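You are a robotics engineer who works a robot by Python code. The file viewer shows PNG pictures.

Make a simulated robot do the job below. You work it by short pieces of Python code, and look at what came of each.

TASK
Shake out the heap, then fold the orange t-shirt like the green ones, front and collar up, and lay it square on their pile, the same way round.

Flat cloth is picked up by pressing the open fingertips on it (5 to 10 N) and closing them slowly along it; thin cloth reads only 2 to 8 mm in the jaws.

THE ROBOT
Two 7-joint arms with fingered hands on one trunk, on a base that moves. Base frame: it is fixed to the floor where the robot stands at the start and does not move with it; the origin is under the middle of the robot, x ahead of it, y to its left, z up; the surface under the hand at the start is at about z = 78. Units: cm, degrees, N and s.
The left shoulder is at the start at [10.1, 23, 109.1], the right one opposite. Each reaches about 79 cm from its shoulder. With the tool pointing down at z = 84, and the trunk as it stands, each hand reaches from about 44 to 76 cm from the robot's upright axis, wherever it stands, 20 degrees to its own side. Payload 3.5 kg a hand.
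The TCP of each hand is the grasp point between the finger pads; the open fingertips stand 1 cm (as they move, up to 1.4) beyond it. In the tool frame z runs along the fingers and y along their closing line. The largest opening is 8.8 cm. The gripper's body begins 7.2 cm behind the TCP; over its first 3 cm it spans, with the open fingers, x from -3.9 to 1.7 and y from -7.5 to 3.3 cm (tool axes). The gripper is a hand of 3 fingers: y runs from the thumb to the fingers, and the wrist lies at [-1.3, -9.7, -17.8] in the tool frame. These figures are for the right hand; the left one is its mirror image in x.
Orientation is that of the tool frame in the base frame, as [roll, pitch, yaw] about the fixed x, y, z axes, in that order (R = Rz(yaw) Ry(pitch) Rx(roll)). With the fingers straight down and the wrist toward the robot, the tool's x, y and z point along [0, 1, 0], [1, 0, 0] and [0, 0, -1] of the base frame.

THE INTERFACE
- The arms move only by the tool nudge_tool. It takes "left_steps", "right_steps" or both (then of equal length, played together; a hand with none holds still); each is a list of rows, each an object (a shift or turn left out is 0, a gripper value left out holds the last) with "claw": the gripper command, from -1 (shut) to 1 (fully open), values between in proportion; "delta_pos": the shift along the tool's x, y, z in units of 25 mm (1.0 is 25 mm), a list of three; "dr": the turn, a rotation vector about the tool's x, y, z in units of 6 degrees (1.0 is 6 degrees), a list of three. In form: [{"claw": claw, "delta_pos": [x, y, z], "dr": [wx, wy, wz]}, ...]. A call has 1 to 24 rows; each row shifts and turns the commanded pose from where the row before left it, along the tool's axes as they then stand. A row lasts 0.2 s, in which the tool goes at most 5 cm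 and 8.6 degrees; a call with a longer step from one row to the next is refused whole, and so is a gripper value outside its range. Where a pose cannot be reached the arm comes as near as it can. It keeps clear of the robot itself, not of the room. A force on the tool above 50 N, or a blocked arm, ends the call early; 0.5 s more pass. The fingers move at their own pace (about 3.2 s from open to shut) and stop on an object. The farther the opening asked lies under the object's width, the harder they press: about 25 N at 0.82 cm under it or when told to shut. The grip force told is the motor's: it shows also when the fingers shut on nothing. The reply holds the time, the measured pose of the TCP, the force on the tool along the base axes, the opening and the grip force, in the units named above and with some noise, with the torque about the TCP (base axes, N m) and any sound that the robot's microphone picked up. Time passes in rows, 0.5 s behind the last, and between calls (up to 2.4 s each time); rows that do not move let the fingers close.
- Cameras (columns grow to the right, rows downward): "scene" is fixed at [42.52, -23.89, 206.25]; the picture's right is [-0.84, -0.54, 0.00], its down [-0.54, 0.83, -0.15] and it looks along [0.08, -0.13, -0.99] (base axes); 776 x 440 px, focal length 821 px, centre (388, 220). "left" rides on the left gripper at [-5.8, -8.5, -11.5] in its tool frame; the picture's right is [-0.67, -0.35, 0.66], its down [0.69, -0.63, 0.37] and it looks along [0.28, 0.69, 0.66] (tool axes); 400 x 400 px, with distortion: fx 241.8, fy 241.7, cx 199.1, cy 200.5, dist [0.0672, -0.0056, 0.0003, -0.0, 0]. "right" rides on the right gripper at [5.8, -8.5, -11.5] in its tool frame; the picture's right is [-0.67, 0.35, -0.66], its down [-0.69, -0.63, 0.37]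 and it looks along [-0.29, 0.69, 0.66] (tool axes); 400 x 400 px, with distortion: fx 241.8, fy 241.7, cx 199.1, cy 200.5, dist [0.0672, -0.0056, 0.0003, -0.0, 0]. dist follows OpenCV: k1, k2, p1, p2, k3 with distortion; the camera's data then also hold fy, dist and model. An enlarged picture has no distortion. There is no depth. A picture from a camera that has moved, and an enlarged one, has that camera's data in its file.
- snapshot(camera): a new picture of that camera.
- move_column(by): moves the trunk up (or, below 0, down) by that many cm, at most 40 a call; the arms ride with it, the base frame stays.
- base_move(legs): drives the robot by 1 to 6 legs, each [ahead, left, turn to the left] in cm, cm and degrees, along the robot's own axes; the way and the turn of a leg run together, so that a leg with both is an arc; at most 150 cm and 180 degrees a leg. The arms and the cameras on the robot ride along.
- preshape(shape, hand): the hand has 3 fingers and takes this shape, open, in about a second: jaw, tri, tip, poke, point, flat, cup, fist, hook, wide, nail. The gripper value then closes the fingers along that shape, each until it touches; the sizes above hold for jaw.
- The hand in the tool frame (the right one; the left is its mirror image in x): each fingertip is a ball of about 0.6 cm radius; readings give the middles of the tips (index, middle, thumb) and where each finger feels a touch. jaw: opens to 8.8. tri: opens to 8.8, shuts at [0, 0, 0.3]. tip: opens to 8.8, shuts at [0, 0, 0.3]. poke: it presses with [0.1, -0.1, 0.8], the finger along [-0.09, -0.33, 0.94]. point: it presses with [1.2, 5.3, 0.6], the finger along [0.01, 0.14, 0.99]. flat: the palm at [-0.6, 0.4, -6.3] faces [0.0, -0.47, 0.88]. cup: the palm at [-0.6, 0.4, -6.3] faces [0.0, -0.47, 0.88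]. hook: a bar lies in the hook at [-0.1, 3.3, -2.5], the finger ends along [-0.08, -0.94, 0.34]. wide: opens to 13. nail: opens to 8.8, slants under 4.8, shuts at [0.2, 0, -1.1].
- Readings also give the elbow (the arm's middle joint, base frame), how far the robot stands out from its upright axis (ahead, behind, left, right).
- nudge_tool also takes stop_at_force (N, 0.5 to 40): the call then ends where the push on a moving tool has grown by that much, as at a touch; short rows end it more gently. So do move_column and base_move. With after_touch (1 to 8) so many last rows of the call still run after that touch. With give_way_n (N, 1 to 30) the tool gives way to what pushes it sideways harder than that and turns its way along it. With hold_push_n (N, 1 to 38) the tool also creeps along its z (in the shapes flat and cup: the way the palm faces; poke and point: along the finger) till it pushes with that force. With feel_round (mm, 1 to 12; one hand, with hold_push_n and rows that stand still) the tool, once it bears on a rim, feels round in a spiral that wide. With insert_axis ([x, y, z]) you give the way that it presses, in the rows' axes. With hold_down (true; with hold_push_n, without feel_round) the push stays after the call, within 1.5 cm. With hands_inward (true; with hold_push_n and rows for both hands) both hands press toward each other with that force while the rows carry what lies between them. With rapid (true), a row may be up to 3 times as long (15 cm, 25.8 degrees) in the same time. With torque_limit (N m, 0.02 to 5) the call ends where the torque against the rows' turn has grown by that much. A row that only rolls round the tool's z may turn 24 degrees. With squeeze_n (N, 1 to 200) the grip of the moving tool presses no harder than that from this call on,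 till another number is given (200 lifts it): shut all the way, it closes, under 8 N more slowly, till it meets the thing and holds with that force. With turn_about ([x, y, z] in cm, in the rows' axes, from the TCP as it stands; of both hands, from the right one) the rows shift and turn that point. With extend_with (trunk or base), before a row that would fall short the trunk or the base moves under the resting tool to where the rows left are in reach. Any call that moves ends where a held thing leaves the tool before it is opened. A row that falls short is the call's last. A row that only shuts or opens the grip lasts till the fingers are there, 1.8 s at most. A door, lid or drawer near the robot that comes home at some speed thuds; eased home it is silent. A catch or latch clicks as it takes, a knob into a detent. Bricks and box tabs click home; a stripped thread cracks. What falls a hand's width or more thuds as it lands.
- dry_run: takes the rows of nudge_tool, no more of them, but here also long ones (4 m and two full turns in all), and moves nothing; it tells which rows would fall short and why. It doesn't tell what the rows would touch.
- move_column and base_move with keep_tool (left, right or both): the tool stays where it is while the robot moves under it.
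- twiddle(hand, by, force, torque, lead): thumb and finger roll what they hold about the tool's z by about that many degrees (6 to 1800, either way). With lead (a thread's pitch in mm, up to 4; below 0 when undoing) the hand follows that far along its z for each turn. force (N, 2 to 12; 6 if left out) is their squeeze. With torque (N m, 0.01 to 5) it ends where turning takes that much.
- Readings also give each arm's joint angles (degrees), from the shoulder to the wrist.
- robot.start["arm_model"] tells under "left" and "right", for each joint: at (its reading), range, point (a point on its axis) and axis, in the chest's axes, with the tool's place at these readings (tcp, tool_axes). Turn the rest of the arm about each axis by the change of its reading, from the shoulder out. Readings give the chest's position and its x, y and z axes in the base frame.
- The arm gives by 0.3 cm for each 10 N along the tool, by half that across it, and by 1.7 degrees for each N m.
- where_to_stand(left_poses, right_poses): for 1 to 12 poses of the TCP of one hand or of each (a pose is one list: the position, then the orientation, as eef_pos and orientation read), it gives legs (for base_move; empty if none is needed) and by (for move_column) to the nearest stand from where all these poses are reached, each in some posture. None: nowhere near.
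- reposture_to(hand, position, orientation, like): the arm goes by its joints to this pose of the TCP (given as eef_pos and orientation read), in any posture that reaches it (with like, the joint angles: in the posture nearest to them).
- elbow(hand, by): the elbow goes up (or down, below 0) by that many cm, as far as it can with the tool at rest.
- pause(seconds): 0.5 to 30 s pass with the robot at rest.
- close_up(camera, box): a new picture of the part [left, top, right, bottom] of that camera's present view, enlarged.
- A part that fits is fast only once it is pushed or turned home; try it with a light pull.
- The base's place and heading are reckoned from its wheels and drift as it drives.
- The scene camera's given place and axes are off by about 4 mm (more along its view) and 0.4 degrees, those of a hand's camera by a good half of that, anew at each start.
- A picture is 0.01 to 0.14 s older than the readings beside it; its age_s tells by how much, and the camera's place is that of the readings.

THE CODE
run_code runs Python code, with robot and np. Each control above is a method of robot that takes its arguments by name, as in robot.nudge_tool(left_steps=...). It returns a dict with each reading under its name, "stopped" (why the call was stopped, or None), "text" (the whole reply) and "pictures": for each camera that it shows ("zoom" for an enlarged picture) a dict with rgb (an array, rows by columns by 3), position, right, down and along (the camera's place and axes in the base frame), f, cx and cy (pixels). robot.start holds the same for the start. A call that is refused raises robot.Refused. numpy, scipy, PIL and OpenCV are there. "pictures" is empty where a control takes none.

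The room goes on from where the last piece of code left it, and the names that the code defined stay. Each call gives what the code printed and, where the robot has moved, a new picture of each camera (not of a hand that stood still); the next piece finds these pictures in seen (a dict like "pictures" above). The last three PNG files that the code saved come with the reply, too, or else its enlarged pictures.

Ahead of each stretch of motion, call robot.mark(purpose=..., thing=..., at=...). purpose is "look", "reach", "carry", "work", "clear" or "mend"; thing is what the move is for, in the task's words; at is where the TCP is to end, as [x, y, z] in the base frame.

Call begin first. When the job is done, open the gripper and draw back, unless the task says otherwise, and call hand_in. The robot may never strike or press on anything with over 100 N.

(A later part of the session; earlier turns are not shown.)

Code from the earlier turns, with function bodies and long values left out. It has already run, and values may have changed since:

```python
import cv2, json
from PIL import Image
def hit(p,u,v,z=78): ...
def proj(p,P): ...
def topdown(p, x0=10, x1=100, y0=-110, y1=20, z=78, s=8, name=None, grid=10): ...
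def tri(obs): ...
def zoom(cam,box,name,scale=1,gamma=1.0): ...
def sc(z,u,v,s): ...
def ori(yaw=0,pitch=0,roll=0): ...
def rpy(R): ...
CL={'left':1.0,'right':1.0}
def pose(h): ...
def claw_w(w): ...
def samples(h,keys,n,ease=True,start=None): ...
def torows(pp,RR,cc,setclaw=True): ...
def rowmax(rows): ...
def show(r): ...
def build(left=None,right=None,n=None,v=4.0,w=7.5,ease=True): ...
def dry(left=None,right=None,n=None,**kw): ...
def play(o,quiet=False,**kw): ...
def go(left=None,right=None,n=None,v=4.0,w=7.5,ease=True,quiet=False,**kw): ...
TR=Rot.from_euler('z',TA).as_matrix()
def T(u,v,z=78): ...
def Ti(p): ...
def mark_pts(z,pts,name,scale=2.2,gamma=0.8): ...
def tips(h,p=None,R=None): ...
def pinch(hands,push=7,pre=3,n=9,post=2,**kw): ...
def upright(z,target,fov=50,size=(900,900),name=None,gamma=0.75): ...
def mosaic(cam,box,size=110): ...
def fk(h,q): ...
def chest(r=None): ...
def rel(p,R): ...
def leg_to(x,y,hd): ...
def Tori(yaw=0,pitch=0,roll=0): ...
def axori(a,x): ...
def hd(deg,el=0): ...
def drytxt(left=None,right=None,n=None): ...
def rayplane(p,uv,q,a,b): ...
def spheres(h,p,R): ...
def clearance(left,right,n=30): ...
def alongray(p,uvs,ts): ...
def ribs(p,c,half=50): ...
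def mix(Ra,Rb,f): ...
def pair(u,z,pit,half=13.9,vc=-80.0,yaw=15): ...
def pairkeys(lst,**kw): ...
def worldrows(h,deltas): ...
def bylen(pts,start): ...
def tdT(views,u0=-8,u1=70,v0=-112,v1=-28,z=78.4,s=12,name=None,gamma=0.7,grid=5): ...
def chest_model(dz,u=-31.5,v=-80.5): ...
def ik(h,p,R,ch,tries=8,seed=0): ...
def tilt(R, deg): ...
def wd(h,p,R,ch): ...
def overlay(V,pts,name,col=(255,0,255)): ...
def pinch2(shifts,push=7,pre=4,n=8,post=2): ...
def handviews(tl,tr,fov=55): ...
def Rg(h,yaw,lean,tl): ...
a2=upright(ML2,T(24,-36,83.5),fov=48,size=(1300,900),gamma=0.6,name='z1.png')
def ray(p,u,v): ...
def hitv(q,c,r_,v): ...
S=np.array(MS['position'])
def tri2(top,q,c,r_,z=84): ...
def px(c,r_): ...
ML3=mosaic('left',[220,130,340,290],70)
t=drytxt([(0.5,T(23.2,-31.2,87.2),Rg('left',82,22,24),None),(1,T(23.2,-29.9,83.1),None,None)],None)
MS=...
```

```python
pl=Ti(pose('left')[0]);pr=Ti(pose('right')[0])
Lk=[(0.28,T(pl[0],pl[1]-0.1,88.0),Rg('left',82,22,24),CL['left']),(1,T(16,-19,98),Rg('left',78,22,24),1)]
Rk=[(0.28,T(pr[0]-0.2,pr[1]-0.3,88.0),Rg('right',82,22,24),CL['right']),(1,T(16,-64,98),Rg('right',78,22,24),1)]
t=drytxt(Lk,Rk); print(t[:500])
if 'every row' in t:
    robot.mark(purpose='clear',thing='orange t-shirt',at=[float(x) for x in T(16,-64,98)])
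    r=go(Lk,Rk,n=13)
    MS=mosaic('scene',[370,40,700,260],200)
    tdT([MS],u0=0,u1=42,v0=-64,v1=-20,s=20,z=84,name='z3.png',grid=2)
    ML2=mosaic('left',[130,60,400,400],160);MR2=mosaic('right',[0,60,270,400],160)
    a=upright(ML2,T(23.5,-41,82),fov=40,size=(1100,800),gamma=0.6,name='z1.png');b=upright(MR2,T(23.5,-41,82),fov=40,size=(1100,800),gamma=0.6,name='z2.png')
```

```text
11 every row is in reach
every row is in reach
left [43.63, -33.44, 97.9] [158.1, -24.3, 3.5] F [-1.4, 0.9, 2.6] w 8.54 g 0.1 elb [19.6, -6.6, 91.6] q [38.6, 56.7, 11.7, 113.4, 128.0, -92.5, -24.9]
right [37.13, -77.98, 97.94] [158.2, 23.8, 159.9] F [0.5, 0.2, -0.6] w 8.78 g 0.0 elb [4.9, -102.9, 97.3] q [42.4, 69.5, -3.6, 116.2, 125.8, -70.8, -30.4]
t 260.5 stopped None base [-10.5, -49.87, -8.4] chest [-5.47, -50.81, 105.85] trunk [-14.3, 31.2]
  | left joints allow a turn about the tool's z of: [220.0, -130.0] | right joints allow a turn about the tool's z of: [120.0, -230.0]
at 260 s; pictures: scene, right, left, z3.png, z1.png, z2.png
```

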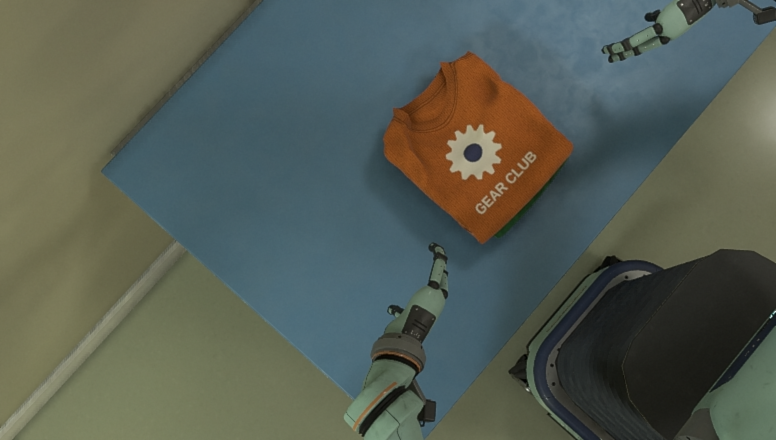

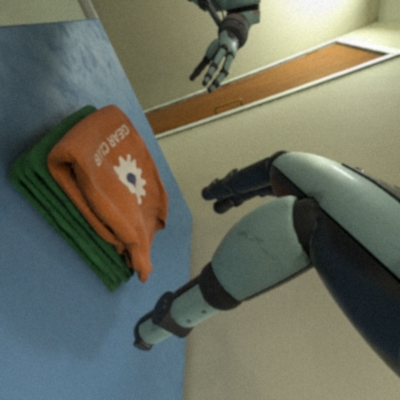

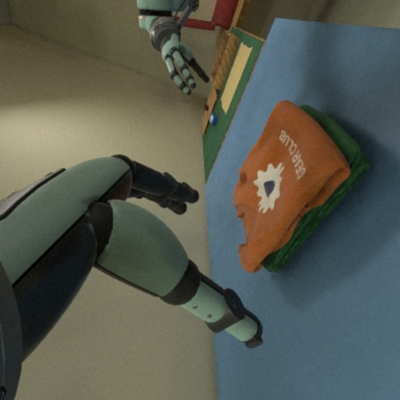

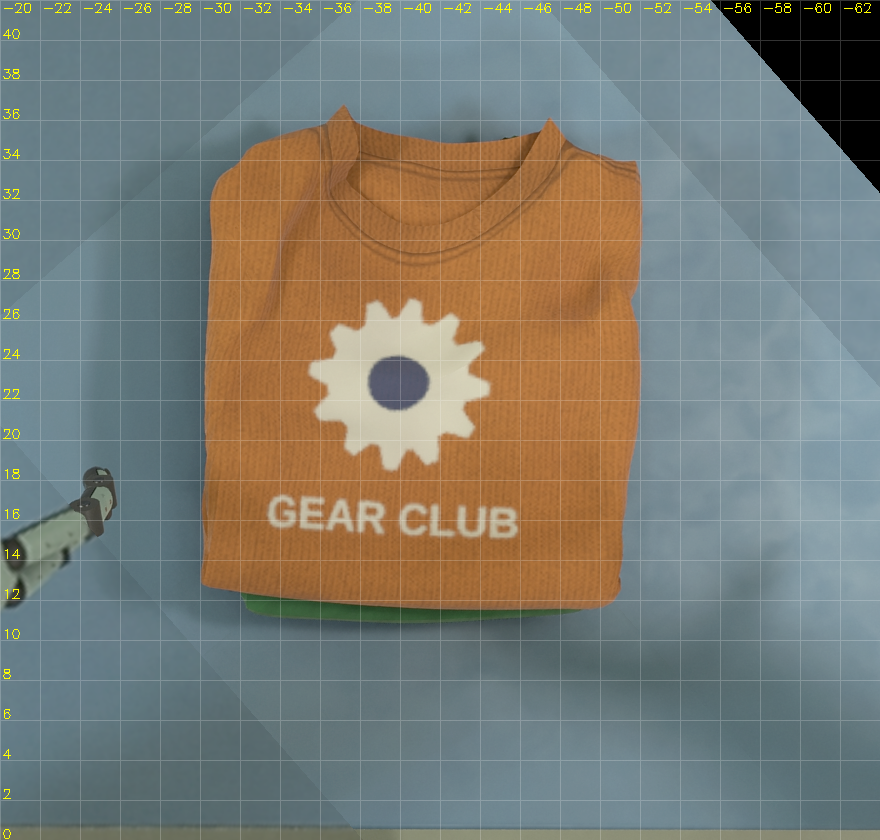

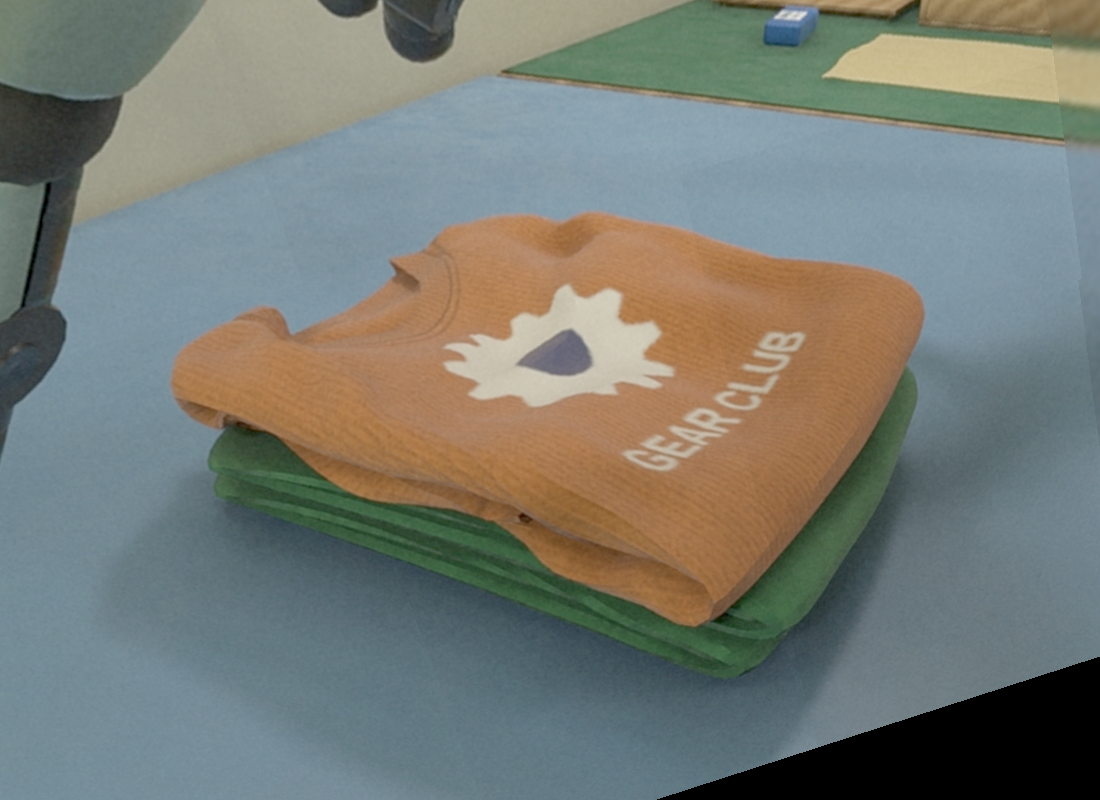

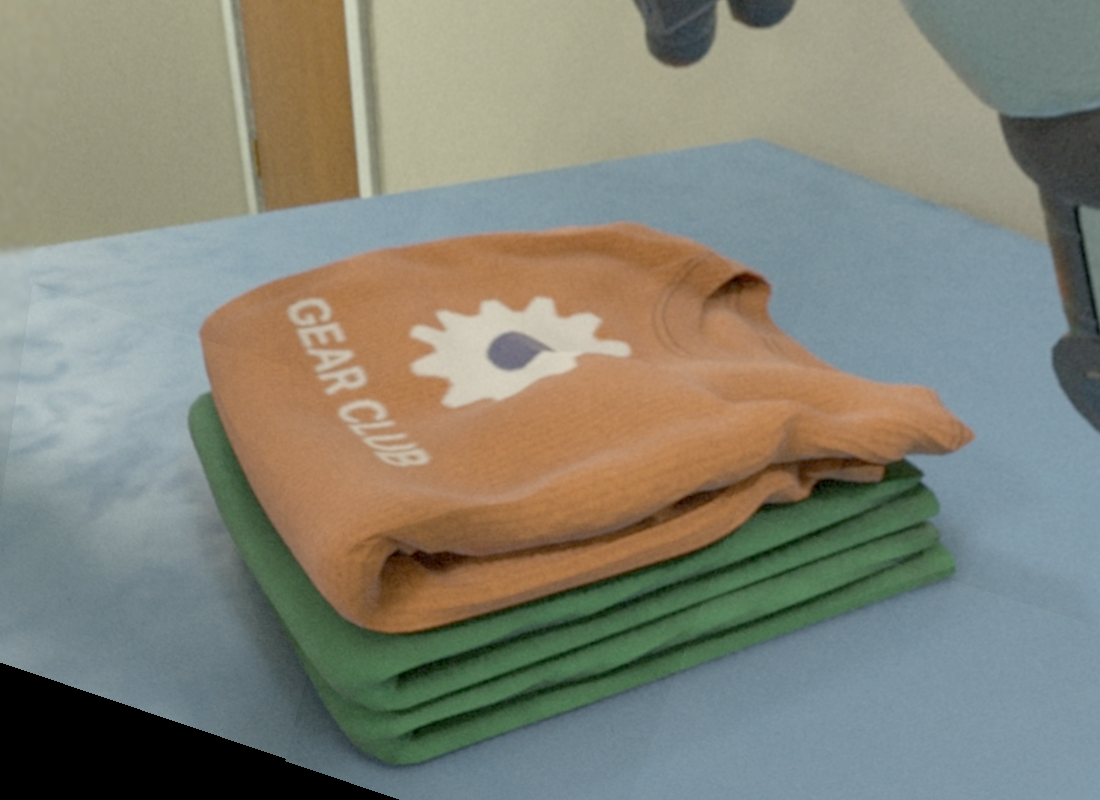

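```python
now=robot.snapshot(camera='scene')['pictures']['scene']
st=robot.start['pictures']['scene']
def foot(q,z,kind):
    im=tdT([q],u0=4,u1=42,v0=-58,v1=-25,s=10,z=z,grid=0,gamma=1).astype(int)
    R_,G_,B_=im[...,0],im[...,1],im[...,2]
    m=((R_>G_*1.35)&(R_>B_*1.8)) if kind=='o' else ((G_>R_*1.35)&(G_>B_*1.3))
    cs,_=cv2.findContours(m.astype(np.uint8),cv2.RETR_EXTERNAL,cv2.CHAIN_APPROX_NONE)
    c=max(cs,key=cv2.contourArea);(x,y),(w,h),ang=cv2.minAreaRect(c)
    M=cv2.moments(c)
    return dict(centre=(round(42-M['m01']/M['m00']/10,1),round(-25-M['m10']/M['m00']/10,1)),size=(round(w/10,1),round(h/10,1)),ang=round(ang,1),area=round(M['m00']/100))
print('green at start',foot(st,81.3,'g'))
print('orange now',foot(now,83.7,'o'))
Image.fromarray(np.vstack([st['rgb'],now['rgb']])).save('z1.png')
```

```text
green at start {'centre': (23.9, -42.1), 'size': (24.8, 20.0), 'ang': 89.4, 'area': 409}
orange now {'centre': (23.6, -41.1), 'size': (21.7, 24.8), 'ang': 1.8, 'area': 489}
at 260 s; pictures: z1.png
```

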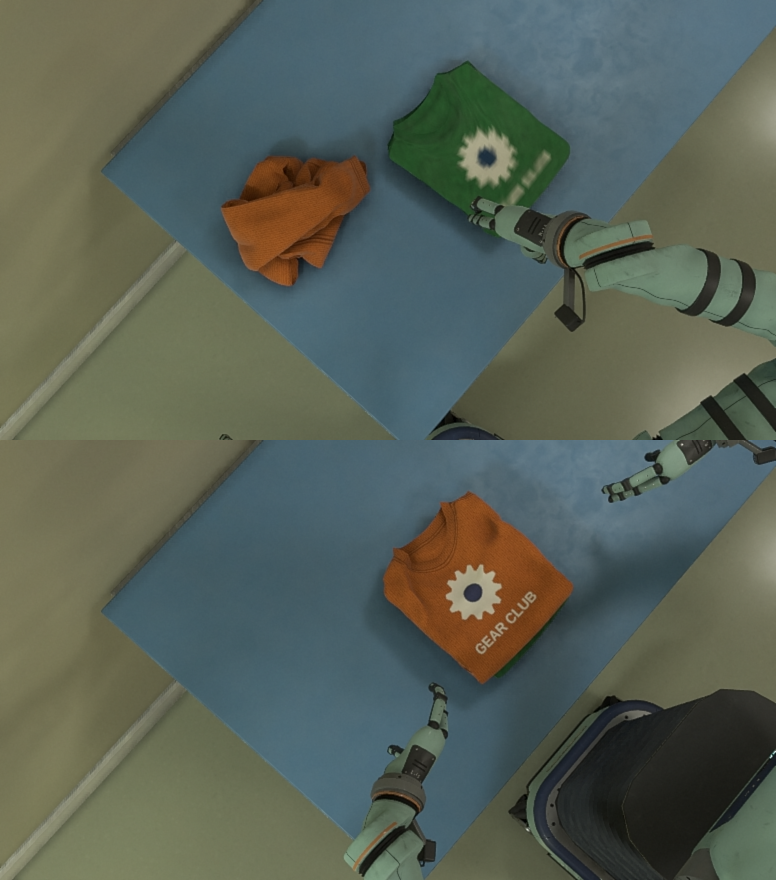

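Request:
hand_in()

```text
Handed in.
```

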